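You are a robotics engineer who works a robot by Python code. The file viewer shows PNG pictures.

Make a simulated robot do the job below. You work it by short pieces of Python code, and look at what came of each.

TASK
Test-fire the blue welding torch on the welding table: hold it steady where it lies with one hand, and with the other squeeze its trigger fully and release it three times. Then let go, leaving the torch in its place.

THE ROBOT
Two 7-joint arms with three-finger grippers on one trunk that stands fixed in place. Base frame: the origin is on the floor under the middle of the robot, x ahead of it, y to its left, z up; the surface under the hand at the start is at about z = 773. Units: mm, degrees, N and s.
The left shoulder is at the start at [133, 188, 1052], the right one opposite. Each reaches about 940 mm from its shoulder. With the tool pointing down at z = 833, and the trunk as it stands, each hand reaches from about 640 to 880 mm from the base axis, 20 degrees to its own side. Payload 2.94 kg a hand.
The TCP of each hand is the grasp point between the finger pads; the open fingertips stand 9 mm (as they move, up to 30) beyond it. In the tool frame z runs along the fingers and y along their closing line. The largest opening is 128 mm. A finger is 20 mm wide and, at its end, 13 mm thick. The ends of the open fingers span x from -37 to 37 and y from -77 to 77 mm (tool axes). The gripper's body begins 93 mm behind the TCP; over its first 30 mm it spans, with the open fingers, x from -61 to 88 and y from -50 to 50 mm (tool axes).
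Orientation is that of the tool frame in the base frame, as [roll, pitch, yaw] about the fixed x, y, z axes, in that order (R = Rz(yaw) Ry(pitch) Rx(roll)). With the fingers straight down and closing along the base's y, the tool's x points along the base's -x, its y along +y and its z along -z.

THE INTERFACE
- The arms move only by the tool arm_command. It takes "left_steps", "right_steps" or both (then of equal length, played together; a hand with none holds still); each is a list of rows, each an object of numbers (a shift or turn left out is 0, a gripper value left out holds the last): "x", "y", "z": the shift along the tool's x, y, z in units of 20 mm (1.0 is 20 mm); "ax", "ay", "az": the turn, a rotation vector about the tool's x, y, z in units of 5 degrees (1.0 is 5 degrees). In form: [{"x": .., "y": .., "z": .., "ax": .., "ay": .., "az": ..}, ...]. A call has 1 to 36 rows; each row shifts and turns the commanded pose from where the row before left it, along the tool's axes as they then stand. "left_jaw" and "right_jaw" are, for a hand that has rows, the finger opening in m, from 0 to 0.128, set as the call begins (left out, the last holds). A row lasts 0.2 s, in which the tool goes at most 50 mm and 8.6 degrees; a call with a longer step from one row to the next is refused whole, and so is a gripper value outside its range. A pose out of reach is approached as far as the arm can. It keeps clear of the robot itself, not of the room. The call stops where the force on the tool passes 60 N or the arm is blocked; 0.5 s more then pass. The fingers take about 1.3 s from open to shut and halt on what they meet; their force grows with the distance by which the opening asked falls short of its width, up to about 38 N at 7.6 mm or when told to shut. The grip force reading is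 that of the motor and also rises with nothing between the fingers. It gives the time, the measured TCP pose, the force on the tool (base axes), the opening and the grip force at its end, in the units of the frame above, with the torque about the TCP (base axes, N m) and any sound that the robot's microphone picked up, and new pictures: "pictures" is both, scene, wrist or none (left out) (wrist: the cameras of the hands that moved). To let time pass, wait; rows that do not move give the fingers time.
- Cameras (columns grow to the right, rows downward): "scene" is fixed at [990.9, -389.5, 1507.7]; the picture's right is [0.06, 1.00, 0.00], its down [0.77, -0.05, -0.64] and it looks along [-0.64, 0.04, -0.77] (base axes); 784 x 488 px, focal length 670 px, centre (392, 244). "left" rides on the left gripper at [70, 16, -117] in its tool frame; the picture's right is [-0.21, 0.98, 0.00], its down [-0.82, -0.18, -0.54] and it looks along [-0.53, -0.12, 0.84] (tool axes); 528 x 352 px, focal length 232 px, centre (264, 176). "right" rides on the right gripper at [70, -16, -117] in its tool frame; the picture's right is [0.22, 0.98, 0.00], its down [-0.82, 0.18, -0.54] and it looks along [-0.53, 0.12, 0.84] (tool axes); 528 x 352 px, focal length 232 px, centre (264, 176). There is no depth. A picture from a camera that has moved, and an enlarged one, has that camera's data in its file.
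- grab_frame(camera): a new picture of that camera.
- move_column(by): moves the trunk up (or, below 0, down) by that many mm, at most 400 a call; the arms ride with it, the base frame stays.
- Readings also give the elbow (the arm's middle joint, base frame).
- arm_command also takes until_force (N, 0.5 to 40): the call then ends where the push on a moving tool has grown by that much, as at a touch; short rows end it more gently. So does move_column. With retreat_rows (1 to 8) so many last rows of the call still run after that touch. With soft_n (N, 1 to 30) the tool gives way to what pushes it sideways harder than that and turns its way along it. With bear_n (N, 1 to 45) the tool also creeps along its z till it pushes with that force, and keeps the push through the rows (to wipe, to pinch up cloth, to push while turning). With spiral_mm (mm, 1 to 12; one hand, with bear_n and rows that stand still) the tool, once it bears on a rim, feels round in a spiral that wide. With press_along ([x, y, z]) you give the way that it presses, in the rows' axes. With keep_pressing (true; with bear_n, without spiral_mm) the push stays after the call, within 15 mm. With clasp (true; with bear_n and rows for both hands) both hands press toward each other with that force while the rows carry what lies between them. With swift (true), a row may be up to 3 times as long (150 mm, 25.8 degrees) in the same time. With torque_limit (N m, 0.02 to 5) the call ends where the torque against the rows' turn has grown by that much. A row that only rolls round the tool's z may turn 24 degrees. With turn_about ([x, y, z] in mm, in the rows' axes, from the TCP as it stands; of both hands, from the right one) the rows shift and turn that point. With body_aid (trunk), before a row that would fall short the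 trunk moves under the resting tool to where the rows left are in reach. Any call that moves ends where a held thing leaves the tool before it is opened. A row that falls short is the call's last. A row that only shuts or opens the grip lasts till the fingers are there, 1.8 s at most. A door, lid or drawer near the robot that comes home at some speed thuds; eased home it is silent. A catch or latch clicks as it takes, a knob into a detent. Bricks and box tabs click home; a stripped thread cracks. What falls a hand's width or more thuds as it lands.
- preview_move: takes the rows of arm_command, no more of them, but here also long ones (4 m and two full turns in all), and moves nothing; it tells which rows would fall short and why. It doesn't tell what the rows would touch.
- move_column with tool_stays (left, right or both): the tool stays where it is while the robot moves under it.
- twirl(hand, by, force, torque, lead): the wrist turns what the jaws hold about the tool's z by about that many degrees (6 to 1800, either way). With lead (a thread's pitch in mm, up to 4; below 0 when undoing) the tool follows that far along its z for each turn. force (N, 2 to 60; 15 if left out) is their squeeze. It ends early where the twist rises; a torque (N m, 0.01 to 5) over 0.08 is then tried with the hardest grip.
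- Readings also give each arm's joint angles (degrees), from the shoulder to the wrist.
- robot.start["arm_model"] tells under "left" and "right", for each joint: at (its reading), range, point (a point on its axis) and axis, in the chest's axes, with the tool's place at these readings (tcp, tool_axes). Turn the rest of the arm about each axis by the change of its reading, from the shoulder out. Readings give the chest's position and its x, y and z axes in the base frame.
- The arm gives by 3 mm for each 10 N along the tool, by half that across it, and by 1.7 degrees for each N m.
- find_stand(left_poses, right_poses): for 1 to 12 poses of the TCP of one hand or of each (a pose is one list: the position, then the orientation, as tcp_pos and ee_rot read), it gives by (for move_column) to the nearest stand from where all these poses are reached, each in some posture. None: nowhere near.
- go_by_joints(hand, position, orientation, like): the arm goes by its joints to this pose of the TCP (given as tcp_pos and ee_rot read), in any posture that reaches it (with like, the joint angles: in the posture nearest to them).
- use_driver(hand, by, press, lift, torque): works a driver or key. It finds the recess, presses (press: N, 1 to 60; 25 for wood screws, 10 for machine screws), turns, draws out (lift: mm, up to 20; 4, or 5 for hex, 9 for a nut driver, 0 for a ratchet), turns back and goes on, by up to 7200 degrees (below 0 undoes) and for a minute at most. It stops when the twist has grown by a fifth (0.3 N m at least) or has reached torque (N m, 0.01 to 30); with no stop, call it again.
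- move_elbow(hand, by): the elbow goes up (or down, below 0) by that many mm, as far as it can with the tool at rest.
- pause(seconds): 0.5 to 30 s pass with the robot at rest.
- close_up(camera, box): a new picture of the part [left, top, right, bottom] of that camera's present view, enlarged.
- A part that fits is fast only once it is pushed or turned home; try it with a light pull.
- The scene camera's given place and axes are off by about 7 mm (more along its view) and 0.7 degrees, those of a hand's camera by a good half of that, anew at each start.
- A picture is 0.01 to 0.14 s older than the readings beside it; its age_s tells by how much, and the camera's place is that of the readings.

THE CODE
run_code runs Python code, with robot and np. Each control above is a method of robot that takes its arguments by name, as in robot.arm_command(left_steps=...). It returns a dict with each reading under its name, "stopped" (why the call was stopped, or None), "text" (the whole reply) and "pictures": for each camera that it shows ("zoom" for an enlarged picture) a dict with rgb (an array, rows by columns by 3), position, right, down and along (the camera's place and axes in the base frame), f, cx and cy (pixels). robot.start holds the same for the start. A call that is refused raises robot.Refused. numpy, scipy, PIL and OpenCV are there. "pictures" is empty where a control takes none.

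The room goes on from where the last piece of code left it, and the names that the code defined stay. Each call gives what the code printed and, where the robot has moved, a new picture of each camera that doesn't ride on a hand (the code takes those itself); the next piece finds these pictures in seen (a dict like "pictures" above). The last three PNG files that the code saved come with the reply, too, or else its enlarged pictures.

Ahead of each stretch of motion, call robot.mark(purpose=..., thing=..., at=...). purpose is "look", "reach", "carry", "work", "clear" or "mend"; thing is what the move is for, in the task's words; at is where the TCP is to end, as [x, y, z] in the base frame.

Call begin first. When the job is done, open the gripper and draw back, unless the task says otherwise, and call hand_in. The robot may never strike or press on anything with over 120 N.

Request:
begin()

```text
The code runs in /workdir/runs/start0.
time: 0.0
left_tcp_pos: [550.3, -98.6, 956.5]
left_ee_rot: [180.0, 0.0, 180.0]
left_force: [0.6, 0.2, -0.4]
left_wrist_torque: [-0.02, -0.01, 0.02]
left_gripper_width: 128.0
left_finger_force: 0.0
left_joint angles: [127.0, 36.7, -57.3, 93.4, -85.4, 109.1, -94.0]
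left_elbow: [497.4, 213.7, 1082.8]
right_tcp_pos: [337.0, -472.2, 1024.9]
right_ee_rot: [-179.9, 0.0, 180.0]
right_force: [0.5, -0.3, -0.1]
right_wrist_torque: [0.01, 0.01, -0.01]
right_gripper_width: 128.2
right_finger_force: 0.0
right_joint angles: [-37.0, 84.7, 103.8, 115.7, 112.2, -115.2, 21.4]
right_elbow: [49.2, -558.2, 1109.3]
trunk travel left (down, up): [-248.0, 299.0]
chest position: [83.4, 0.7, 1048.4]
chest axes: [[0.7973, 0.0002, -0.6036], [-0.0002, 1.0, 0.0], [0.6036, 0.0001, 0.7973]]
at 0 s; pictures: scene
```

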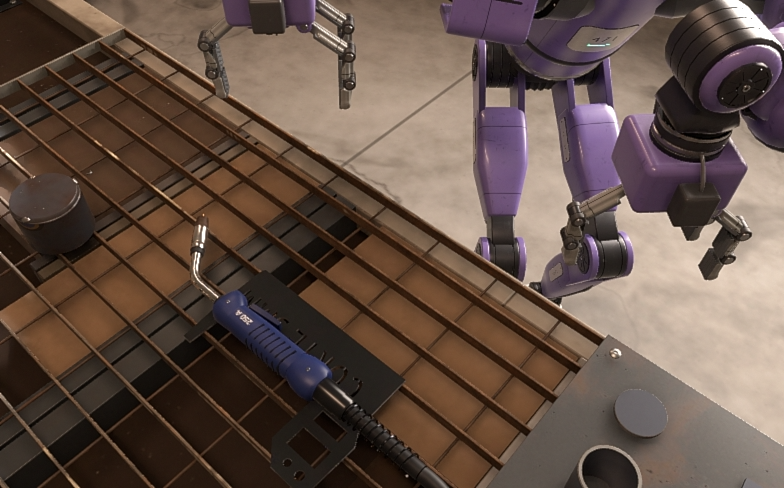

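```python
from PIL import Image
import json
print(robot.start.keys())
print(robot.start['arm_model'])
r=robot.close_up(camera='scene',box=[170,200,400,430]); z=r['pictures']['zoom']; Z0=z
print({k:v for k,v in z.items() if k!='rgb'}, z['rgb'].shape)
Image.fromarray(z['rgb']).save('z0.png')
L0=robot.grab_frame(camera='left')['pictures']['left']; Image.fromarray(L0['rgb']).save('l0.png')
R0=robot.grab_frame(camera='right')['pictures']['right']; Image.fromarray(R0['rgb']).save('r0.png')
print({k:v for k,v in L0.items() if k!='rgb'})
print({k:v for k,v in R0.items() if k!='rgb'})
```

```text
dict_keys(['stopped', 'text', 'time', 'left_tcp_pos', 'left_ee_rot', 'left_force', 'left_wrist_torque', 'left_gripper_width', 'left_finger_force', 'left_joint angles', 'left_elbow', 'right_tcp_pos', 'right_ee_rot', 'right_force', 'right_wrist_torque', 'right_gripper_width', 'right_finger_force', 'right_joint angles', 'right_elbow', 'trunk travel left (down, up)', 'chest position', 'chest axes', 'pictures', 'arm_model'])
{'left': {'at': [127.02, 36.7, -57.32, 93.36, -85.41, 109.12, -94.04], 'range': [[-66.0, 170.0], [-23.0, 147.0], [-147.0, 147.0], [2.0, 144.0], [-164.0, 164.0], [-115.0, 115.0], [-172.0, 172.0]], 'point': [[20.0, 125.6, 0.0], [37.2, 188.4, 33.0], [119.4, 204.9, 103.0], [308.0, 214.2, 276.9], [315.8, 115.9, 329.9], [282.8, -99.5, 398.6], [316.0, -99.5, 354.8]], 'axis': [[0.0, -0.9553, -0.2955], [-0.6021, -0.236, 0.7628], [-0.7526, -0.1514, -0.6409], [0.6508, -0.3197, -0.6887], [0.1446, 0.9426, -0.301], [0.7951, 0.0704, 0.6024], [-0.6039, -0.0003, 0.7971]], 'slides': [False, False, False, False, False, False, False], 'tcp': [426.5, -99.4, 208.9], 'tool_axes': [[-0.7971, 0.0, -0.6039], [-0.0002, 1.0, 0.0003], [0.6039, 0.0003, -0.7971]]}, 'right': {'at': [-37.04, 84.74, 103.83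, 115.67, 112.22, -115.17, 21.45], 'range': [[-66.0, 170.0], [-23.0, 147.0], [-147.0, 147.0], [2.0, 144.0], [-164.0, 164.0], [-115.0, 115.0], [-172.0, 172.0]], 'point': [[20.0, -125.6, 0.0], [7.0, -197.3, 4.2], [-18.1, -303.6, 2.2], [-65.8, -554.6, 26.7], [-22.9, -547.7, 129.9], [71.9, -472.0, 323.5], [105.1, -472.0, 279.7]], 'axis': [[0.0, -0.9553, 0.2955], [-0.7983, 0.178, 0.5754], [-0.23, -0.973, -0.0181], [-0.9082, 0.2079, 0.3633], [0.4148, 0.3315, 0.8474], [0.2917, -0.9306, 0.2212], [0.6037, -0.0002, -0.7972]], 'slides': [False, False, False, False, False, False, False], 'tcp': [215.6, -472.1, 133.8], 'tool_axes': [[-0.7972, -0.0005, -0.6037], [-0.0003, 1.0, -0.0005], [0.6037, -0.0002, -0.7972]]}}
{'position': array([ 990.9, -389.5, 1507.7]), 'right': array([0.0602, 0.9982, 0.    ]), 'down': array([ 0.766 , -0.0462, -0.6412]), 'along': array([-0.64  ,  0.0386, -0.7674]), 'f': 1422.4, 'cx': 619.0, 'cy': 93.4, 'age_s': 0.079} (488, 784, 3)
{'position': array([ 480. ,  -82.5, 1072.9]), 'right': array([2.164e-01, 9.763e-01, 6.000e-04]), 'down': array([ 0.821 , -0.1823,  0.5411]), 'along': array([ 0.5284, -0.1167, -0.841 ]), 'f': 231.9, 'cx': 264.0, 'cy': 176.0, 'age_s': 0.015}
{'position': array([ 265.6, -488.4, 1139.8]), 'right': array([-0.2159,  0.9764, -0.0012]), 'down': array([0.8219, 0.1824, 0.5397]), 'along': array([ 0.5272,  0.1156, -0.8418]), 'f': 231.9, 'cx': 264.0, 'cy': 176.0, 'age_s': 0.018}
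at 0 s; pictures: z0.png, l0.png, r0.png
```

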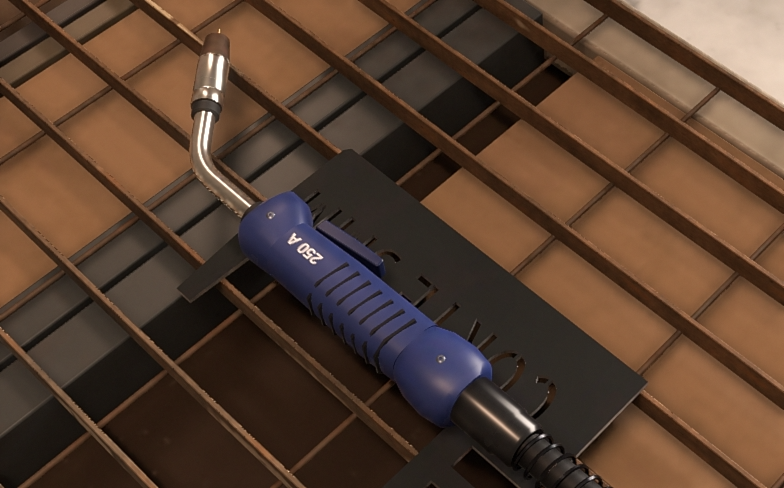

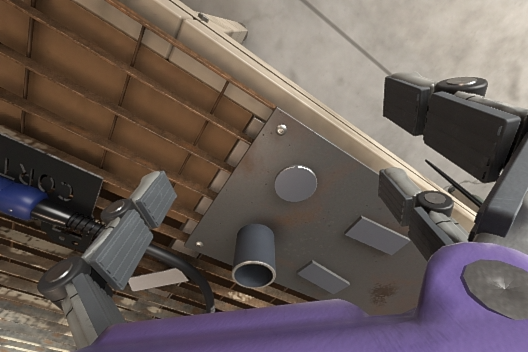

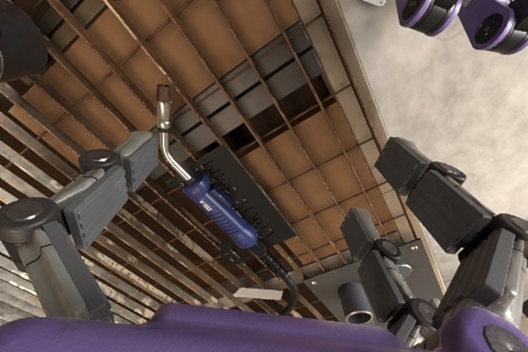

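```python
def cu(cam,box,name):
    z=robot.close_up(camera=cam,box=box)['pictures']['zoom']; Image.fromarray(z['rgb']).save(name); print(name,{k:v for k,v in z.items() if k!='rgb'},z['rgb'].shape); return z
Z1=cu('scene',[200,275,340,365],'z1.png')
Z2=cu('right',[140,140,300,270],'z2.png')
Z3=cu('left',[0,130,150,260],'z3.png')
```

```text
z1.png {'position': array([ 990.9, -389.5, 1507.7]), 'right': array([0.0602, 0.9982, 0.    ]), 'down': array([ 0.766 , -0.0462, -0.6412]), 'along': array([-0.64  ,  0.0386, -0.7674]), 'f': 3635.0, 'cx': 1053.5, 'cy': -168.1, 'age_s': 0.079} (488, 784, 3)
z2.png {'position': array([ 265.6, -488.4, 1139.8]), 'right': array([-0.2159,  0.9764, -0.0012]), 'down': array([0.8219, 0.1824, 0.5397]), 'along': array([ 0.5272,  0.1156, -0.8418]), 'f': 627.9, 'cx': 383.1, 'cy': 97.5, 'age_s': 0.018} (352, 528, 3)
z3.png {'position': array([ 480. ,  -82.5, 1072.9]), 'right': array([2.164e-01, 9.763e-01, 6.000e-04]), 'down': array([ 0.821 , -0.1823,  0.5411]), 'along': array([ 0.5284, -0.1167, -0.841 ]), 'f': 627.9, 'cx': 714.8, 'cy': 124.6, 'age_s': 0.015} (352, 528, 3)
at 0 s; pictures: z1.png, z2.png, z3.png
```

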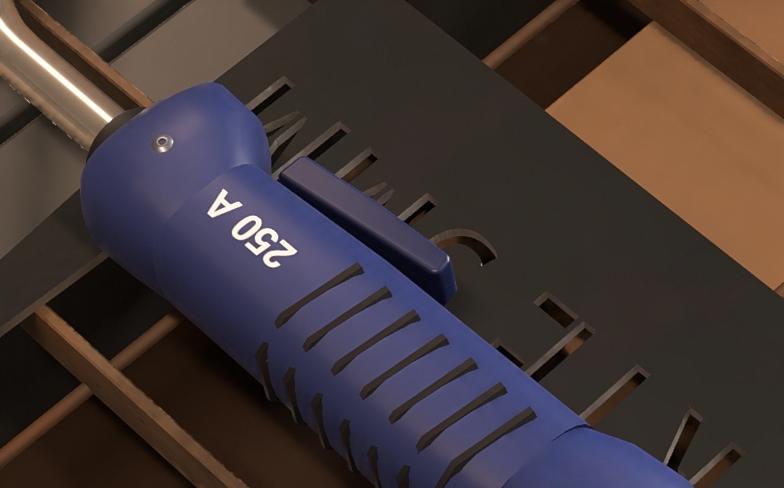

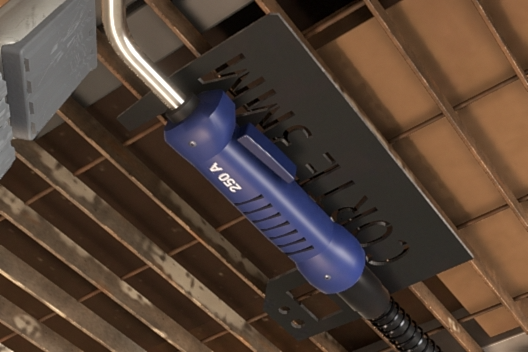

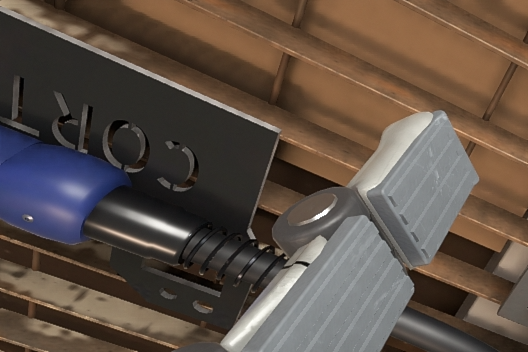

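```python
def ray(c,u,v):
    d=np.array(c['along'])+np.array(c['right'])*(u-c['cx'])/c['f']+np.array(c['down'])*(v-c['cy'])/c['f']
    return np.array(c['position'],float),d/np.linalg.norm(d)
def tri(*obs):
    A=np.zeros((3,3));b=np.zeros(3);rs=[]
    for c,u,v in obs:
        p,d=ray(c,u,v);M=np.eye(3)-np.outer(d,d);A+=M;b+=M@p;rs.append((p,M))
    x=np.linalg.solve(A,b)
    return x.round(1),[round(float(np.linalg.norm(M@(x-p))),1) for p,M in rs]
def onz(c,u,v,z):
    p,d=ray(c,u,v);return (p+d*(z-p[2])/d[2]).round(1)
def proj(c,x):
    q=np.array(x,float)-c['position'];w=q@c['along']
    return np.array([c['cx']+c['f']*(q@c['right'])/w,c['cy']+c['f']*(q@c['down'])/w])
print('front screw',tri((Z1,162,143),(Z2,192.5,143.5)))
print('rear screw',tri((Z0,441,358),(Z2,327,277),(Z3,27,217)))
print('rear screw',tri((Z0,441,358),(Z2,327,277)),tri((Z0,441,358),(Z3,27,217)),tri((Z2,327,277),(Z3,27,217)))
print('plate c1',tri((Z0,647,381),(Z2,472,258),(Z3,279,130)))
print('plate c2',tri((Z0,352,149),(Z2,276,14)))
print('plate c3',tri((Z0,178,287),(Z2,118,118)))
print('A of 250A',tri((Z1,218,204),(Z2,216,168)))
Z4=cu('right',[180,165,270,255],'z4.png')
Z5=cu('scene',[270,330,470,488],'z5.png')
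Z6=cu('scene',[520,100,784,300],'z6.png')
```

```text
front screw (array([ 511.9, -555.9,  838.4]), [4.5, 4.5])
rear screw (array([ 608.3, -457.2,  837.8]), [4.1, 4.1, 1.0])
rear screw (array([ 609.1, -457.1,  838.2]), [4.1, 4.1]) (array([ 608.3, -461.2,  835.3]), [0.4, 0.4]) (array([ 606.1, -453.3,  840.1]), [0.2, 0.2])
plate c1 (array([ 607.5, -346.4,  797.7]), [4.4, 3.7, 1.6])
plate c2 (array([ 435.6, -520.2,  799.4]), [3.8, 3.8])
plate c3 (array([ 533. , -613.7,  800. ]), [5.1, 5.1])
A of 250A (array([ 528.6, -541.5,  837.7]), [5.2, 5.2])
z4.png {'position': array([ 265.6, -488.4, 1139.8]), 'right': array([-0.2159,  0.9764, -0.0012]), 'down': array([0.8219, 0.1824, 0.5397]), 'along': array([ 0.5272,  0.1156, -0.8418]), 'f': 907.0, 'cx': 416.5, 'cy': 43.0, 'age_s': 0.018} (352, 528, 3)
z5.png {'position': array([ 990.9, -389.5, 1507.7]), 'right': array([0.0602, 0.9982, 0.    ]), 'down': array([ 0.766 , -0.0462, -0.6412]), 'along': array([-0.64  ,  0.0386, -0.7674]), 'f': 2070.6, 'cx': 459.9, 'cy': -265.6, 'age_s': 0.079} (488, 784, 3)
z6.png {'position': array([ 990.9, -389.5, 1507.7]), 'right': array([0.0602, 0.9982, 0.    ]), 'down': array([ 0.766 , -0.0462, -0.6412]), 'along': array([-0.64  ,  0.0386, -0.7674]), 'f': 1635.7, 'cx': -172.5, 'cy': 351.4, 'age_s': 0.079} (488, 784, 3)
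at 0 s; pictures: z4.png, z5.png, z6.png
```

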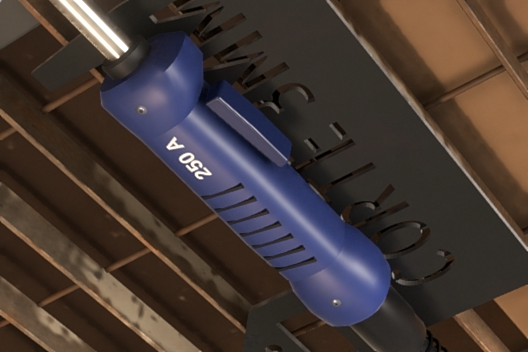

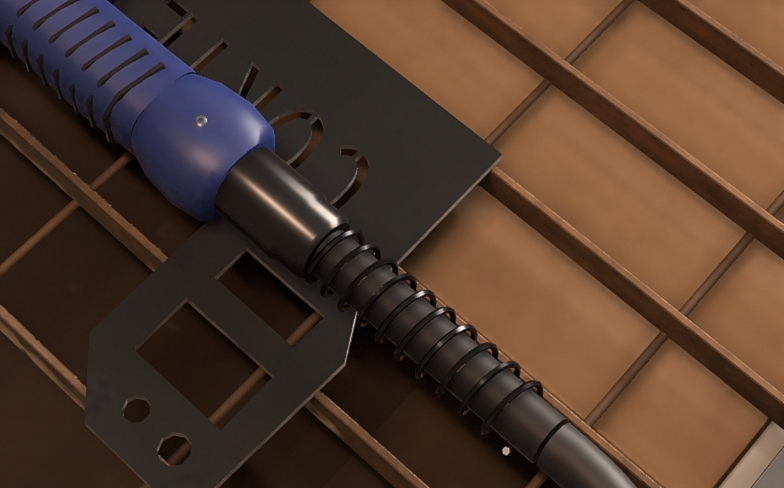

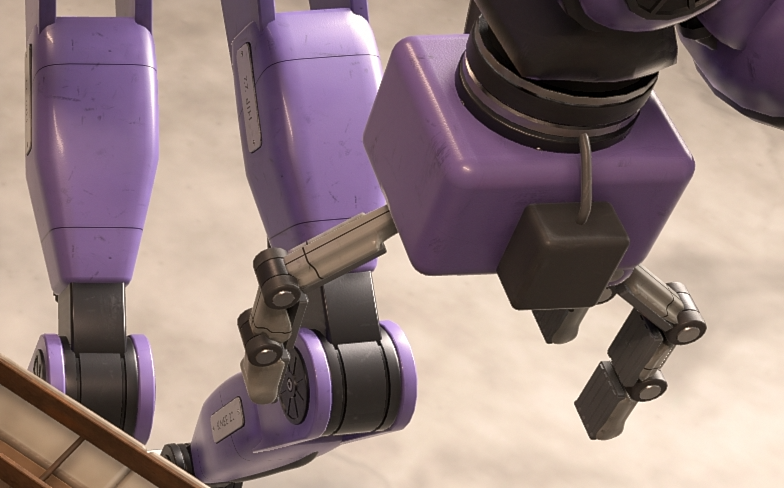

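```python
from scipy.spatial.transform import Rotation as Ro
a=np.array([96.4,98.7,0]);a/=np.linalg.norm(a); n=np.array([-a[1],a[0],0]); up=np.array([0,0,1.])
F=np.array([511.9,-555.9,0])
def eul(R): return Ro.from_matrix(R).as_euler('xyz',degrees=True)
def mat(e): return Ro.from_euler('xyz',e,degrees=True).as_matrix()
def ori(sx,lean_a,lean_n):
    # tool x = sx*a, body leaned toward +a by lean_a and toward +n by lean_n
    x=sx*a;z=-up;y=np.cross(z,x);R=np.c_[x,y,z]
    return Ro.from_rotvec(-a*np.radians(lean_n)).as_matrix()@Ro.from_rotvec(n*np.radians(lean_a)).as_matrix()@R
print(ori(1,20,0)[:,2],ori(1,0,20)[:,2])
for sx in (1,-1):
  for la in (0,15,30):
    for ln in (0,10,20,30,40):
        p=F+a*140+up*832
        r=robot.find_stand(left_poses=[list(p)+list(eul(ori(sx,la,ln)))])
        print(sx,la,ln,r['text'].replace('\n',' | ')[:200])
```

```text
[-0.23897709 -0.24467883 -0.93969262] [ 0.24467883 -0.23897709 -0.93969262]
1 0 0 by: None
1 0 10 by: None
1 0 20 by: None
1 0 30 by: None
1 0 40 by: None
1 15 0 by: None
1 15 10 by: None
1 15 20 by: None
1 15 30 by: None
1 15 40 by: 0.0
1 30 0 by: None
1 30 10 by: None
1 30 20 by: None
1 30 30 by: None
1 30 40 by: 0.0
-1 0 0 by: None
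-1 0 10 by: None
-1 0 20 by: None
-1 0 30 by: None
-1 0 40 by: None
-1 15 0 by: None
-1 15 10 by: None
-1 15 20 by: None
-1 15 30 by: None
-1 15 40 by: 0.0
-1 30 0 by: None
-1 30 10 by: None
-1 30 20 by: None
-1 30 30 by: None
-1 30 40 by: -100.0
at 0 s; pictures: scene
```

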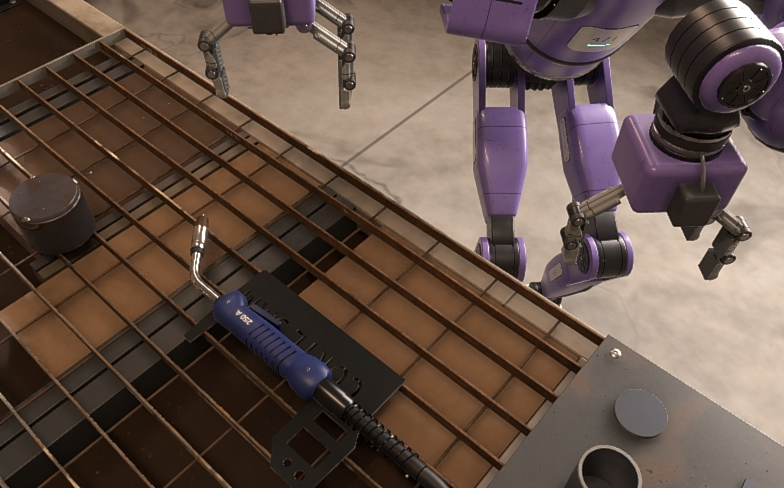

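```python
AM=robot.start['arm_model']
CP=np.array(robot.start['chest position']);CA=np.array(robot.start['chest axes']).T
def fk(h,q,CP=CP,CA=CA,full=False):
    m=AM[h];R=np.eye(3);t=np.zeros(3);pts=[]
    for i in range(7):
        p=np.array(m['point'][i]);ax=np.array(m['axis'][i]);ax=ax/np.linalg.norm(ax)
        pts.append(CP+CA@(R@p+t))
        Ri=Ro.from_rotvec(ax*np.radians(q[i]-m['at'][i])).as_matrix()
        t=t+R@(p-Ri@p);R=R@Ri
    P=CP+CA@(R@np.array(m['tcp'])+t);Rt=CA@R@np.array(m['tool_axes']).T
    return (P,Rt,np.array(pts)) if full else (P,Rt)
np.set_printoptions(suppress=True,precision=2)
for h in('left','right'): print(fk(h,AM[h]['at'],full=True))
import time
t0=time.time()
for s in (110,140,180):
  for la in (20,30,45,60):
    out=[]
    for ln in (20,25,30,35,40,45):
        p=F+a*s+up*828
        r=robot.find_stand(left_poses=[list(p)+list(eul(ori(1,la,ln)))])
        out.append(r.get('by'))
    print(s,la,out)
print(time.time()-t0)
```

```text
(array([549.56, -98.59, 957.52]), array([[-1., -0.,  0.],
       [-0.,  1.,  0.],
       [-0.,  0., -1.]]), array([[  99.32,  126.3 , 1036.33],
       [ 132.94,  189.11, 1052.26],
       [ 240.73,  205.63, 1058.45],
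       [ 496.06,  214.99, 1083.26],
       [ 534.29,  116.7 , 1120.81],
       [ 549.49,  -98.7 , 1195.51],
       [ 549.52,  -98.7 , 1140.54]]))
(array([ 336.15, -471.34, 1024.94]), array([[-1., -0.,  0.],
       [-0.,  1., -0.],
       [-0., -0., -1.]]), array([[  99.37, -124.9 , 1036.33],
       [  91.56, -196.6 , 1047.52],
       [  70.36, -302.9 , 1061.08],
       [  47.16, -553.91, 1109.4 ],
       [ 143.66, -546.99, 1165.79],
       [ 336.08, -471.25, 1262.93],
       [ 336.12, -471.25, 1207.97]]))
110 20 [None, None, None, None, None, 0.0]
110 30 [None, None, None, None, 0.0, 0.0]
110 45 [None, None, None, None, -100.0, -100.0]
110 60 [None, None, None, None, None, None]
140 20 [None, None, None, None, -200.0, 0.0]
140 30 [None, None, None, None, 0.0, -100.0]
140 45 [None, None, None, None, -100.0, -100.0]
140 60 [None, None, None, None, None, None]
180 20 [None, None, None, 0.0, -100.0, -100.0]
180 30 [None, None, None, None, -100.0, -200.0]
180 45 [None, None, None, None, -100.0, -200.0]
180 60 [None, None, None, None, None, None]
8.99297022819519
at 0 s; pictures: scene
```

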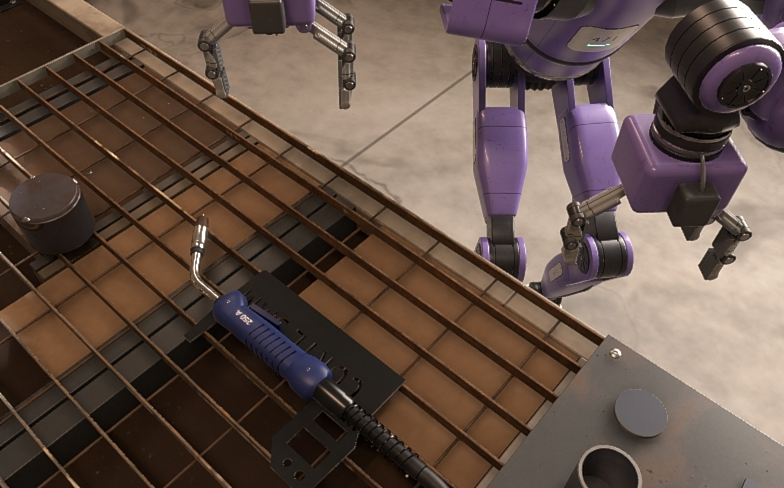

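```python
from scipy.optimize import least_squares
def ik(h,P,R,q0=None):
    m=AM[h];rg=np.array(m['range']);q0=np.clip(np.array(m['at'] if q0 is None else q0,float),rg[:,0]+.1,rg[:,1]-.1)
    def f(q):
        p,r=fk(h,q);return np.r_[p-P,200*Ro.from_matrix(R.T@r).as_rotvec(),0.002*(q-q0)]
    s=least_squares(f,q0,bounds=(rg[:,0],rg[:,1]));return s.x,np.linalg.norm(s.fun[:6])
state=dict(robot.start)
def pose(h,st=None):
    st=st or state;return np.array(st[h+'_tcp_pos'],float),mat(st[h+'_ee_rot'])
def row(P0,R0_,P1,R1):
    d=R0_.T@(P1-P0)/20;w=np.degrees(Ro.from_matrix(R0_.T@R1).as_rotvec())/5
    return dict(x=float(d[0]),y=float(d[1]),z=float(d[2]),ax=float(w[0]),ay=float(w[1]),az=float(w[2]))
for s,la,ln in [(140,0,30),(140,0,40),(140,0,45),(140,0,50),(140,10,35),(140,10,40),(180,0,40),(180,10,35),(180,10,30)]:
    P=F+a*s+up*838+n*18;R=ori(1,la,ln)
    print(s,la,ln,ik('left',P,R))
    print(robot.preview_move(left_steps=[row(*pose('left'),P,R)])['text'])
```

```text
140 0 30 (array([ 170.  ,  -10.19, -140.1 ,   72.36,  -92.59,    8.  , -172.  ]), np.float64(58.970137894970385))
left hand would fall short: row 1 (row 1: the arm would meet the robot's body; short by 142.0 mm and 52.0 degrees; no clear posture reaches the last pose from here; it does with the tool turned by [-10.0, -11.0, 0.0] degrees about the base axes; with body_aid the robot looks for a place from which the rows are in reach)
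140 0 40 (array([ 170.  ,  -11.59, -140.78,   70.27,  -92.46,    8.98, -172.  ]), np.float64(26.900399426647443))
left hand would fall short: row 1 (row 1: the arm would meet the robot's body; short by 122.0 mm and 46.0 degrees; the last pose is in reach with the trunk moved by 50.0 mm; with body_aid the robot looks for a place from which the rows are in reach)
140 0 45 (array([ 170.  ,  -12.4 , -141.21,   69.13,  -92.26,    9.52, -172.  ]), np.float64(10.920055997538512))
left hand would fall short: row 1 (row 1: the arm would meet the robot's body; short by 111.0 mm and 41.0 degrees; another posture of the arm reaches the last pose; with body_aid the robot looks for a place from which the rows are in reach)
140 0 50 (array([ 160.7 ,   -4.28, -126.56,   69.93, -110.71,   23.46, -172.  ]), np.float64(0.0010578988217036216))
left hand would fall short: row 1 (row 1: the arm would meet the robot's body; short by 96.0 mm and 37.0 degrees; another posture of the arm reaches the last pose; with body_aid the robot looks for a place from which the rows are in reach)
140 10 35 (array([ 166.09,  -11.82, -147.  ,   56.63, -164.  ,  -22.05,  -99.13]), np.float64(1.3950176837284418))
left hand would fall short: row 1 (row 1: the arm would meet the robot's body; short by 132.0 mm and 50.0 degrees; the last pose is in reach with the trunk moved by 50.0 mm; with body_aid the robot looks for a place from which the rows are in reach)
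140 10 40 (array([ 167.89,  -11.71, -147.  ,   62.03, -154.78,  -13.71, -108.28]), np.float64(0.0005837498770270106))
left hand would fall short: row 1 (row 1: the arm would meet the robot's body; short by 122.0 mm and 46.0 degrees; another posture of the arm reaches the last pose; with body_aid the robot looks for a place from which the rows are in reach)
180 0 40 (array([ 170.  ,  -10.17, -145.65,   71.55,  -92.25,    4.12, -172.  ]), np.float64(24.538257842369557))
left hand would fall short: row 1 (row 1: the arm would meet the robot's body; short by 119.0 mm and 47.0 degrees; another posture of the arm reaches the last pose; with body_aid the robot looks for a place from which the rows are in reach)
180 10 35 (array([ 164.24,   -7.7 , -147.  ,   58.15, -164.  ,  -21.88, -103.61]), np.float64(1.0257350753181822))
left hand would fall short: row 1 (row 1: the arm would meet the robot's body; short by 128.0 mm and 51.0 degrees; another posture of the arm reaches the last pose; with body_aid the robot looks for a place from which the rows are in reach)
180 10 30 (array([ 162.8 ,   -7.29, -147.  ,   54.76, -164.  ,  -28.11, -103.48]), np.float64(10.2648451374958))
left hand would fall short: row 1 (row 1: the arm would meet the robot's body; short by 136.0 mm and 55.0 degrees; another posture of the arm reaches the last pose; with body_aid the robot looks for a place from which the rows are in reach)
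at 0 s; pictures: scene
```

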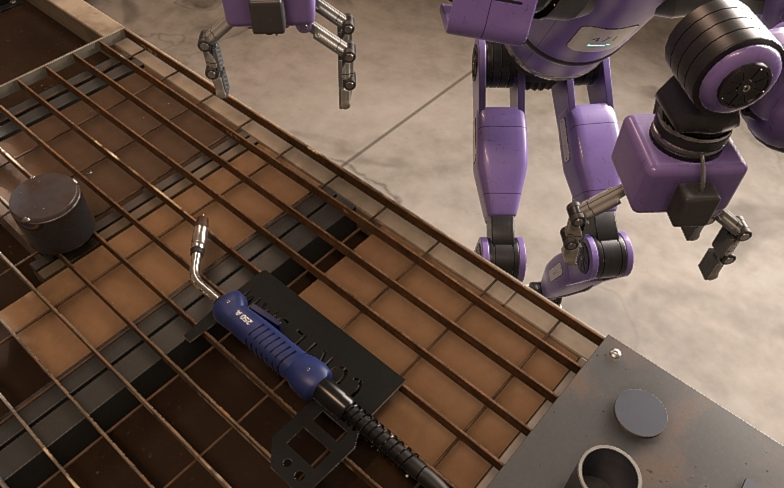

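```python
def short(t):
    if 'fall short' not in t: return 'OK'
    import re
    m=re.search(r'short by ([\d.]+) mm and ([\d.]+)',t);s=m.group(1) if m else '?'
    if 'another posture' in t: s+='P'
    m=re.search(r'trunk moved by (-?[\d.]+)',t)
    if m:s+='T'+m.group(1)
    if "robot's body" in t:s+='b'
    return s
for s in (140,185):
  for la in (0,8,16,24):
    out=[]
    for ln in (25,30,35,40,45):
        R=ori(-1,la,ln);P=F+a*s+up*819-25*R[:,2]
        t=robot.preview_move(left_steps=[row(*pose('left'),P,R)])['text']
        out.append((ln,short(t)))
    print(s,la,out)
print(t)
```

```text
140 0 [(25, '69.0b'), (30, '45.0b'), (35, '23.0T-200.0b'), (40, '4.0T50.0b'), (45, 'OK')]
140 8 [(25, '51.0b'), (30, '23.0T-200.0b'), (35, 'OK'), (40, 'OK'), (45, 'OK')]
140 16 [(25, '35.0T-200.0b'), (30, '7.0b'), (35, 'OK'), (40, 'OK'), (45, 'OK')]
140 24 [(25, '27.0b'), (30, 'OK'), (35, 'OK'), (40, 'OK'), (45, 'OK')]
185 0 [(25, '40.0b'), (30, '14.0T-200.0b'), (35, 'OK'), (40, 'OK'), (45, 'OK')]
185 8 [(25, '22.0b'), (30, 'OK'), (35, 'OK'), (40, 'OK'), (45, 'OK')]
185 16 [(25, '11.0b'), (30, 'OK'), (35, 'OK'), (40, 'OK'), (45, 'OK')]
185 24 [(25, '8.0b'), (30, 'OK'), (35, 'OK'), (40, 'OK'), (45, 'OK')]
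every row is in reach
at 0 s; pictures: scene
```

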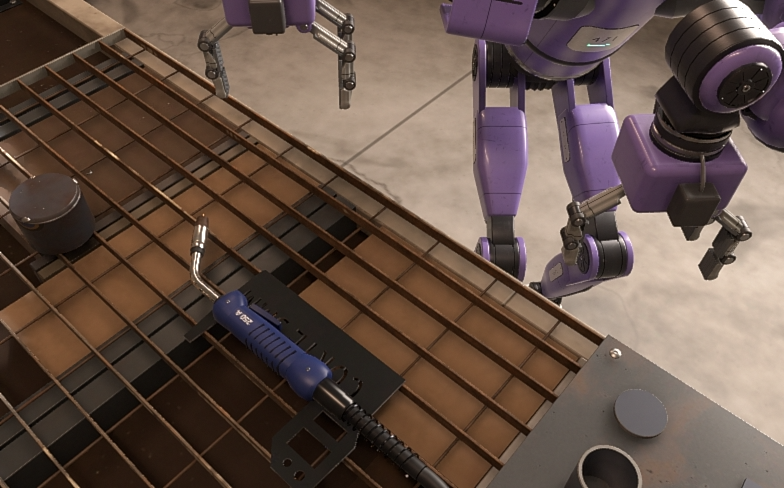

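```python
Z7=cu('scene',[265,335,395,425],'z7.png')
Z8=cu('right',[205,200,305,280],'z8.png')
Z9=cu('left',[0,160,110,250],'z9.png')
for nm,z in (('z8.png',Z8),('z9.png',Z9)):
    Image.fromarray(z['rgb']).resize((1056,704),Image.LANCZOS).save(nm)
```

```text
z7.png {'position': array([ 990.9, -389.5, 1507.7]), 'right': array([0.06, 1.  , 0.  ]), 'down': array([ 0.77, -0.05, -0.64]), 'along': array([-0.64,  0.04, -0.77]), 'f': 3635.0, 'cx': 728.2, 'cy': -493.4, 'age_s': 0.079} (488, 784, 3)
z8.png {'position': array([ 265.6, -488.4, 1139.8]), 'right': array([-0.22,  0.98, -0.  ]), 'down': array([0.82, 0.18, 0.54]), 'along': array([ 0.53,  0.12, -0.84]), 'f': 1020.4, 'cx': 303.6, 'cy': -105.6, 'age_s': 0.018} (352, 528, 3)
z9.png {'position': array([ 480. ,  -82.5, 1072.9]), 'right': array([0.22, 0.98, 0.  ]), 'down': array([ 0.82, -0.18,  0.54]), 'along': array([ 0.53, -0.12, -0.84]), 'f': 907.0, 'cx': 1032.5, 'cy': 62.6, 'age_s': 0.015} (352, 528, 3)
at 0 s; pictures: z7.png, z8.png, z9.png
```

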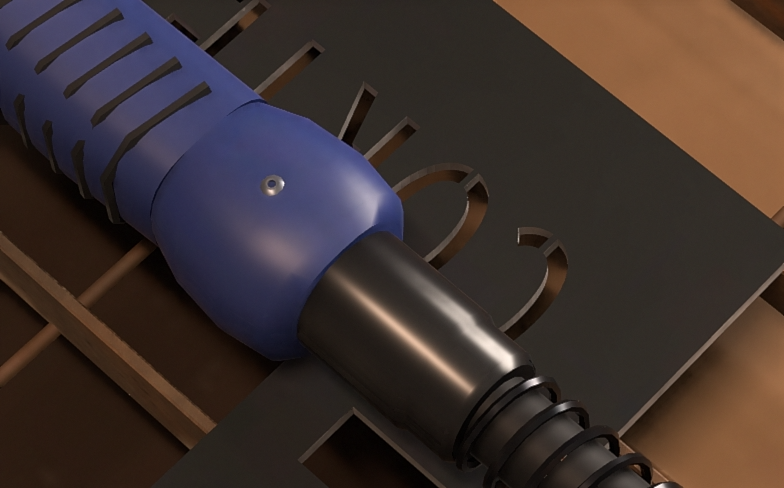

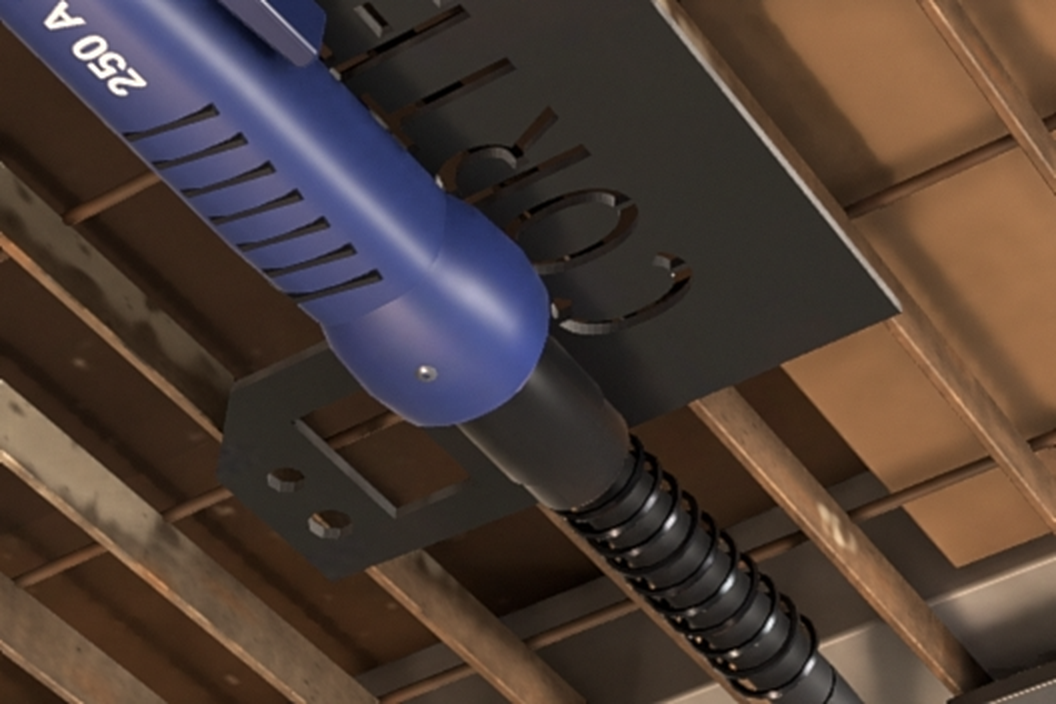

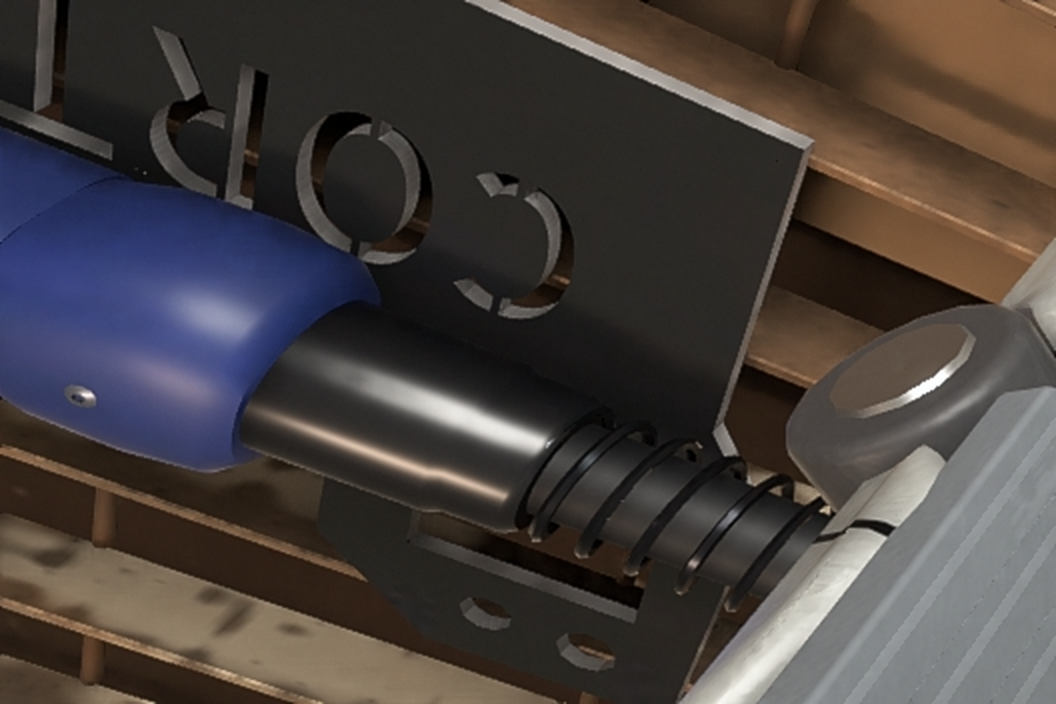

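```python
S0=robot.start['pictures']['scene']
OBS=[]
def ob(name,cam,c,u,v): OBS.append((name,cam,{k:c[k] for k in c if k!='rgb'},u,v))
ob('rs','s',Z7,272,184);ob('rs','r',Z8,213.5,186.5);ob('rs','l',Z9,39.5,198.5)
ob('fs','s',Z1,162,142);ob('fs','r',Z4,141.5,110.5)
ob('Pc1','s',Z5,501,153);ob('Pc1','r',Z8,449.5,156.5);ob('Pc1','l',Z9,402.5,75)
ob('Pc3','s',Z0,178,287);ob('Pc3','r',Z4,31,73)
ob('Ph1','s',Z5,136,409);ob('Ph1','r',Z8,142.5,239.5);ob('Ph1','l',Z9,243,306.5)
ob('Ph2','s',Z5,174,448.5);ob('Ph2','r',Z8,164.5,262);ob('Ph2','l',Z9,293,325.5)
ob('PR','s',Z7,420,127);ob('PR','r',Z8,295.5,77.5);ob('PR','l',Z9,134.5,37.5)
ob('PT','s',Z7,326,50);ob('PT','r',Z8,257.5,34.5)
ob('bolt','s',S0,616,353);ob('bolt','l',L0,281.5,129);ob('bolt','r',R0,416,248)
def corr(c,x):
    B=np.c_[c['right'],c['down'],c['along']];U,_,Vt=np.linalg.svd(B);B=U@Vt
    B2=B@Ro.from_rotvec(np.radians(x[3:])).as_matrix();d=dict(c)
    d.update(position=np.array(c['position'])+B@x[:3],right=B2[:,0],down=B2[:,1],along=B2[:,2]);return d
def bundle():
    global CAL,PT
    names=sorted({o[0] for o in OBS});X0=[tri(*[(o[2],o[3],o[4]) for o in OBS if o[0]==nm])[0] for nm in names]
    sg=np.r_[[4,4,6,.45,.45,.45],[2.3,2.3,3.3,.25,.25,.25]*2];ci={'s':0,'l':6,'r':12}
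    def f(x):
        r=list(x[:18]/sg);P=x[19:].reshape(-1,3)
        for nm,cam,c,u,v in OBS:
            p=P[names.index(nm)];dist=np.linalg.norm(p-c['position']);s=np.hypot(1.0,0.5*c['f']/dist)
            r+=list((proj(corr(c,x[ci[cam]:ci[cam]+6]),p)-[u,v])/s)
        for i,nm in enumerate(names):
            if nm[0]=='P':r.append((P[i,2]-x[18])/0.4)
        return np.array(r)
    s=least_squares(f,np.r_[np.zeros(18),798,np.ravel(X0)]);x=s.x;sd=np.sqrt(np.diag(np.linalg.inv(s.jac.T@s.jac)))
    CAL={k:x[i:i+6] for k,i in ci.items()};PT=dict(zip(names,x[19:].reshape(-1,3)))
    print('cost',s.cost,'plate z',x[18],sd[18]);print(CAL)
    for i,nm in enumerate(names):print(nm,PT[nm],sd[19+3*i:22+3*i])
    res=s.fun[18:18+2*len(OBS)].reshape(-1,2)
    for o,r in zip(OBS,res):
        if np.abs(r).max()>2:print('  big',o[0],o[1],o[3],o[4],r)
    return x[18]
zp=bundle()
F=PT['fs']*[1,1,0];a=(PT['rs']-PT['fs'])*[1,1,0];print(np.linalg.norm(a));a/=np.linalg.norm(a);n=np.array([-a[1],a[0],0])
def T(s,m,z):return F+a*s+n*m+up*z
def inv(p):return np.array([(p-F)@a,(p-F)@n,p[2]])
import cv2
def rect(c,z,s0=-40,s1=320,n0=-60,n1=70,k=4):
    ss,nn=np.meshgrid(np.arange(s0,s1,1/k),np.arange(n1,n0,-1/k));P=F+ss[...,None]*a+nn[...,None]*n+up*z-c['position'];w=P@c['along']
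    im=cv2.remap(c['rgb'],(c['cx']+c['f']*(P@c['right'])/w).astype('f4'),(c['cy']+c['f']*(P@c['down'])/w).astype('f4'),cv2.INTER_CUBIC)
    im=(255*(im/255.)**0.7).astype('u1');o=im.copy()
    for s in range(s0,s1,20):cv2.line(o,((s-s0)*k,0),((s-s0)*k,im.shape[0]),(0,255,0),1);cv2.putText(im,str(s),((s-s0)*k+2,12),0,.45,(255,255,0),1)
    for m in range(n0,n1,20):cv2.line(o,(0,(n1-m)*k),(im.shape[1],(n1-m)*k),(0,255,0),1);cv2.putText(im,str(m),(2,(n1-m)*k-2),0,.45,(255,255,0),1)
    return cv2.addWeighted(im,.75,o,.25,0)
ZA=robot.close_up(camera='scene',box=[180,270,460,488])['pictures']['zoom']
Image.fromarray(np.vstack([rect(corr(ZA,CAL['s']),zp+20),rect(corr(Z2,CAL['r']),zp+20)])).save('rect.png')
```

```text
cost 4.244725064299969 plate z 799.687141582745 3.2327615497741857
{'s': array([ 1.86, -1.15, -0.71,  0.01,  0.43, -0.25]), 'l': array([-0.55,  0.81,  2.24,  0.14,  0.13, -0.13]), 'r': array([ 0.39, -0.64, -1.26, -0.09, -0.09,  0.09])}
PR [ 574.73 -424.53  799.59] [2.27 2.14 3.23]
PT [ 553.86 -445.78  799.69] [2.29 2.19 3.25]
Pc1 [ 608.44 -342.18  799.68] [2.34 1.97 3.22]
Pc3 [ 532.04 -610.33  799.79] [2.38 2.91 3.25]
Ph1 [ 700.4  -477.39  799.65] [2.74 2.36 3.26]
Ph2 [ 715.32 -463.86  799.72] [2.79 2.33 3.25]
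bolt [587.84 -84.09 802.78] [2.54 2.4  3.75]
fs [ 511.21 -551.98  838.86] [2.25 2.53 3.1 ]
rs [ 609.13 -453.33  838.32] [2.34 2.18 3.02]
139.00441288025206
at 0 s; pictures: rect.png
```

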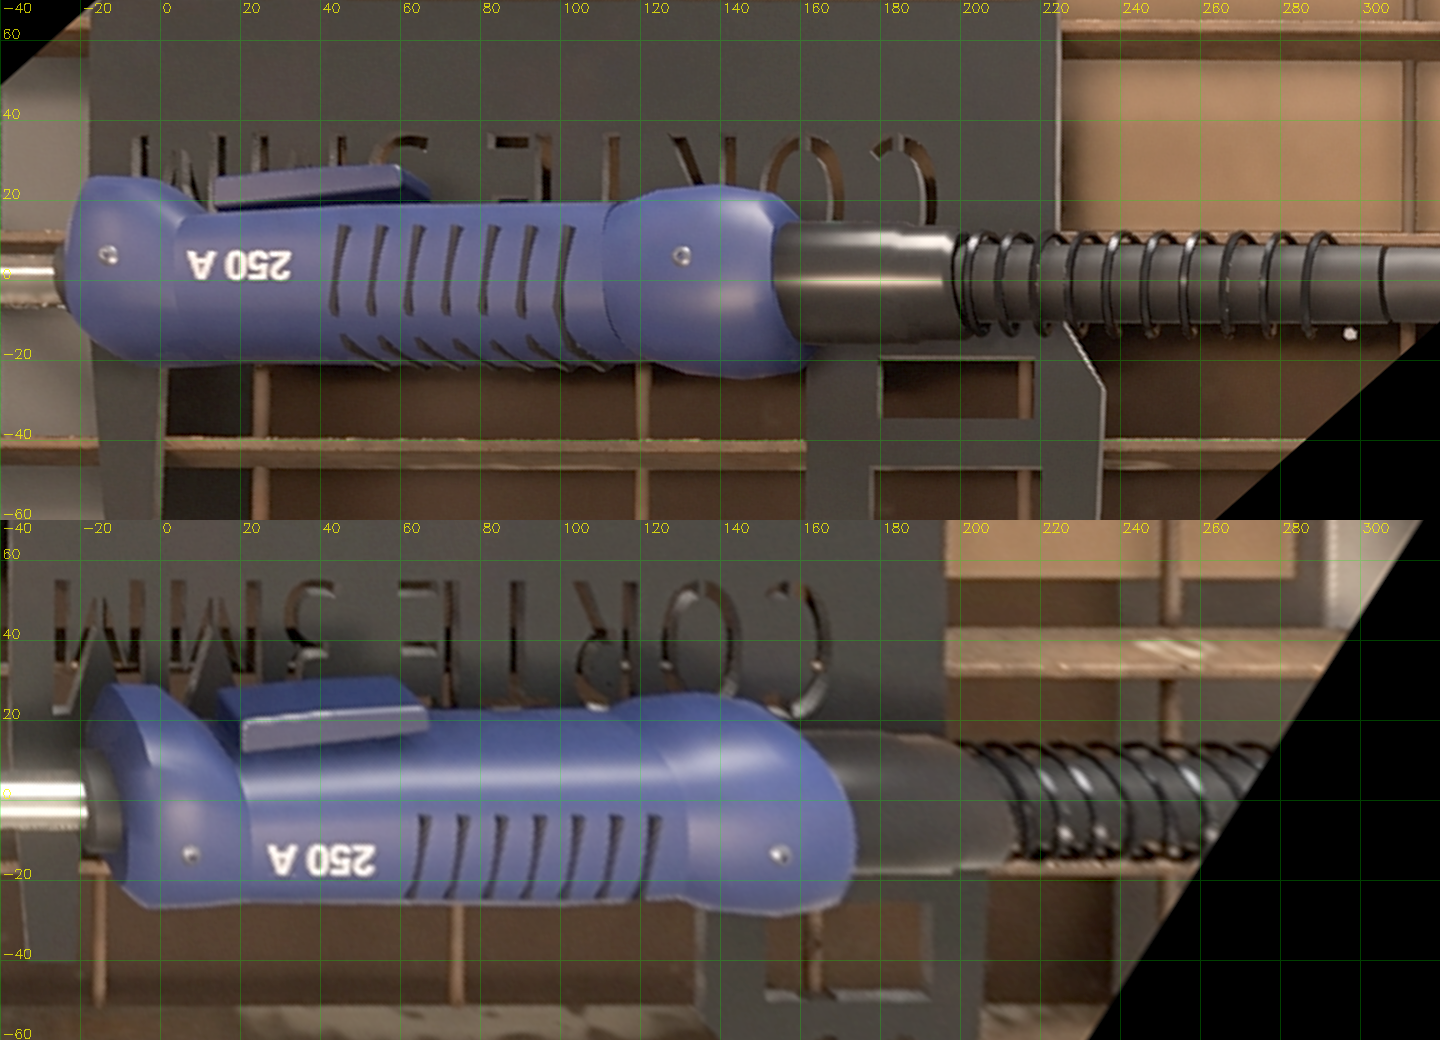

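```python
def boxpts(lo,hi,st=5):
    g=[np.linspace(l,h,max(2,int((h-l)/st)+1)) for l,h in zip(lo,hi)];P=np.stack(np.meshgrid(*g),-1).reshape(-1,3)
    return P[(np.isclose(P,lo)|np.isclose(P,hi)).any(1)]
def hand_boxes(h):
    cy=16 if h=='left' else -16
    return {'body':([-61,-52,-175],[55,52,-93]),'cam':([50,cy-26,-155],[100,cy+26,-100]),'wrist':([-55,-55,-290],[55,55,-175]),'fing':([-40,-60,-93],[40,60,30])}
def clear(PL,RL,PR,RR):
    out=[]
    for k1,(lo,hi) in hand_boxes('left').items():
        Q=(boxpts(lo,hi)@RL.T+PL-PR)@RR
        for k2,(l2,h2) in hand_boxes('right').items():
            out.append((round(float(np.linalg.norm(np.maximum(0,np.maximum(l2-Q,Q-h2)),axis=1).min()),1),k1,k2))
    return sorted(out)[:3]
def left_grasp(ln=31,yaw=-8.5,s=179,ext=28):
    R=Ro.from_euler('z',yaw,degrees=True).as_matrix()@ori(-1,0,ln)
    return T(s,0,zp+19.5)+R[:,1]*2-R[:,2]*(ext-1.5),R
def right_grasp(la=-14,s=50,ext=28,m=1.0):
    R=ori(1,la,0);return T(s,m,zp+19.5)-R[:,2]*(ext-9),R
for ln in (29,31,33,35):
    PL,RL=left_grasp(ln);print(ln,PL,eul(RL),inv(PL-100*RL[:,2]),short(robot.preview_move(left_steps=[row(*pose('left'),PL,RL)])['text']),
      short(robot.preview_move(left_steps=[row(*pose('left'),PL+6*RL[:,2]-3*n,RL)])['text']))
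PL,RL=left_grasp(33)
for la in (-8,-12,-16,-20):
    PR,RR=right_grasp(la);print(la,PR,eul(RR),short(robot.preview_move(right_steps=[row(*pose('right'),PR,RR)])['text']),clear(PL,RL,PR,RR))
```

```text
29 [ 628.58 -413.24  841.39] [-151.      0.   -143.29] [188.32  62.38 928.86] 6.0b 14.0b
31 [ 628.13 -412.62  840.87] [-149.      0.   -143.29] [188.88  66.13 926.59] OK 4.0b
33 [ 627.68 -412.03  840.32] [-147.      0.   -143.29] [189.43  69.8  924.19] OK OK
35 [ 627.24 -411.44  839.75] [-145.      0.   -143.29] [189.97  73.38 921.66] OK OK
-8 [ 543.86 -517.67  838.  ] [180.    -8.    45.21] OK [(0.0, 'body', 'cam'), (9.4, 'fing', 'cam'), (20.9, 'cam', 'fing')]
-12 [ 542.94 -518.59  837.77] [180.   -12.    45.21] OK [(5.9, 'body', 'cam'), (19.6, 'fing', 'cam'), (26.3, 'cam', 'fing')]
-16 [ 542.03 -519.51  837.45] [180.   -16.    45.21] OK [(16.0, 'body', 'cam'), (30.3, 'fing', 'cam'), (31.5, 'cam', 'body')]
-20 [ 541.14 -520.4   837.04] [180.   -20.    45.21] OK [(26.4, 'body', 'cam'), (37.4, 'cam', 'body'), (37.9, 'cam', 'fing')]
at 0 s; pictures: scene
```

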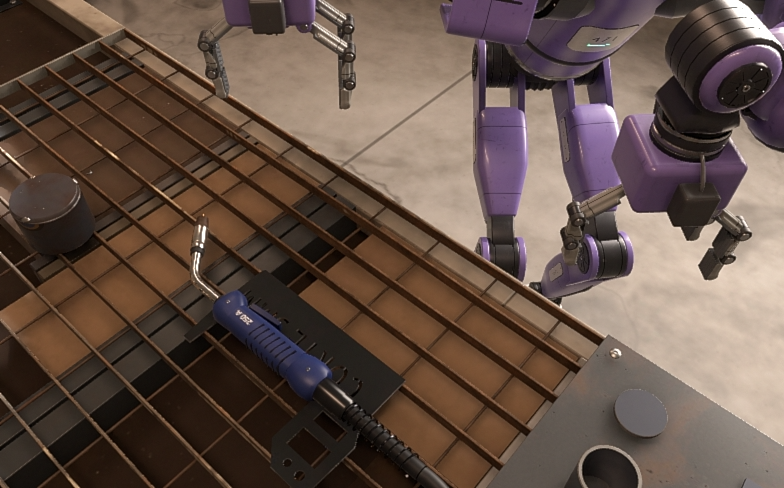

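```python
def ease(t,r=0.25):
    # trapezoid speed profile
    v=1/(1-r)
    return v*t*t/(2*r) if t<r else (1-v*(1-t)**2/(2*r) if t>1-r else v*(t-r/2))
def path(P0,R0_,P1,R1,N,ctrl=None,r=0.25):
    w=Ro.from_matrix(R0_.T@R1).as_rotvec();C=(P0+P1)/2 if ctrl is None else ctrl;out=[(P0,R0_)]
    for i in range(1,N+1):
        u=ease(i/N,r);out.append(((1-u)**2*P0+2*u*(1-u)*C+u*u*P1,R0_@Ro.from_rotvec(w*u).as_matrix()))
    return out
def rows(ps):return [row(*ps[i],*ps[i+1]) for i in range(len(ps)-1)]
PL,RL=left_grasp(33);PR,RR=right_grasp(-17)
PL1=PL-50*RL[:,2];PR1=PR-65*RR[:,2]
pl=path(*pose('left'),PL1,RL,22,PL1-60*RL[:,2]);pr=path(*pose('right'),PR1,RR,22,PR1-80*RR[:,2])
for ps in (pl,pr):
    rs=rows(ps);print(max(20*np.linalg.norm([r['x'],r['y'],r['z']]) for r in rs),max(5*np.linalg.norm([r['ax'],r['ay'],r['az']]) for r in rs))
print([clear(*l,*r)[0][0] for l,r in zip(pl,pr)])
print(robot.preview_move(left_steps=rows(pl)+rows(path(PL1,RL,PL,RL,5)),right_steps=rows(pr)+rows(path(PR1,RR,PR,RR,5)))['text'])
q=None
for P,R in pl[::3]+[(PL,RL)]:
    q,e=ik('left',P,R,q);print(q,round(e,1),fk('left',q,full=True)[2][3])
q=None
for P,R in pr[::3]+[(PR,RR)]:
    q,e=ik('right',P,R,q);print(q,round(e,1),fk('right',q,full=True)[2][3])
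print('pipe',tri((S0,610,471),(L0,253,273)))
```

```text
27.278200866554183 2.968533532182997
20.074179533597345 8.201542198575607
[282.8, 281.6, 277.2, 266.0, 251.4, 234.3, 215.0, 191.8, 166.3, 142.8, 122.3, 105.0, 91.0, 80.2, 72.6, 67.6, 64.9, 63.2, 60.3, 55.7, 53.6, 52.8, 52.7]
every row is in reach
[126.93  36.7  -57.37  93.27 -85.51 109.04 -94.18] 0.0 [ 496.1   215.08 1082.67]
[127.54  33.83 -57.85  90.43 -87.05 107.18 -92.7 ] 0.0 [ 497.02  196.41 1082.07]
[129.02  26.26 -59.05  82.32 -91.51 101.44 -88.76] 0.0 [ 494.89  147.13 1079.74]
[130.08  18.64 -60.14  73.62 -96.67  94.09 -84.07] 0.0 [ 486.36   98.91 1074.74]
[ 130.21   12.91  -61.02   67.22 -101.7    86.73  -78.65] 0.0 [ 476.22   64.59 1066.45]
[ 129.25    9.2   -61.96   63.97 -107.1    79.73  -71.73] 0.0 [ 468.49   44.45 1054.19]
[ 127.29    7.65  -63.09   64.19 -113.04   73.96  -63.49] 0.0 [ 465.51   38.42 1038.78]
[ 125.99    7.55  -63.78   65.41 -116.37   71.53  -58.8 ] 0.0 [ 465.63   39.77 1029.97]
[ 124.43    2.3   -65.35   55.23 -117.46   66.08  -62.98] 0.0 [ 450.57   13.07 1012.29]
[ -37.44   84.8   103.99  115.51  112.09 -115.     21.28] 0.0 [  47.27 -553.74 1110.48]
[ -38.75   86.54  102.54  112.22  111.22 -113.25   25.87] 0.0 [  57.62 -553.92 1115.75]
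[ -41.86   91.43   98.87  102.74  110.19 -108.35   39.88] 0.0 [  87.64 -553.21 1126.98]
[ -44.82   96.41   95.2    92.7   111.12 -102.3    57.9 ] 0.0 [ 118.88 -550.47 1134.35]
[-47.35  99.76  92.01  85.76 113.35 -95.62  77.13] 0.0 [ 140.1  -547.48 1137.13]
[-49.72 101.24  89.16  82.95 115.69 -87.93  98.13] 0.0 [ 149.42 -545.96 1137.51]
[-51.92 101.01  86.84  84.28 116.77 -79.82 119.74] 0.0 [ 147.89 -546.25 1137.33]
[-53.03 100.46  85.87  86.15 116.58 -75.64 131.12] 0.0 [ 144.33 -546.79 1137.44]
[-56.81 103.64  79.91  87.45 118.   -64.91 131.32] 0.0 [ 163.62 -543.92 1134.72]
pipe (array([ 758.9, -162.7,  872.7]), [2.7, 2.7])
at 0 s; pictures: scene
```

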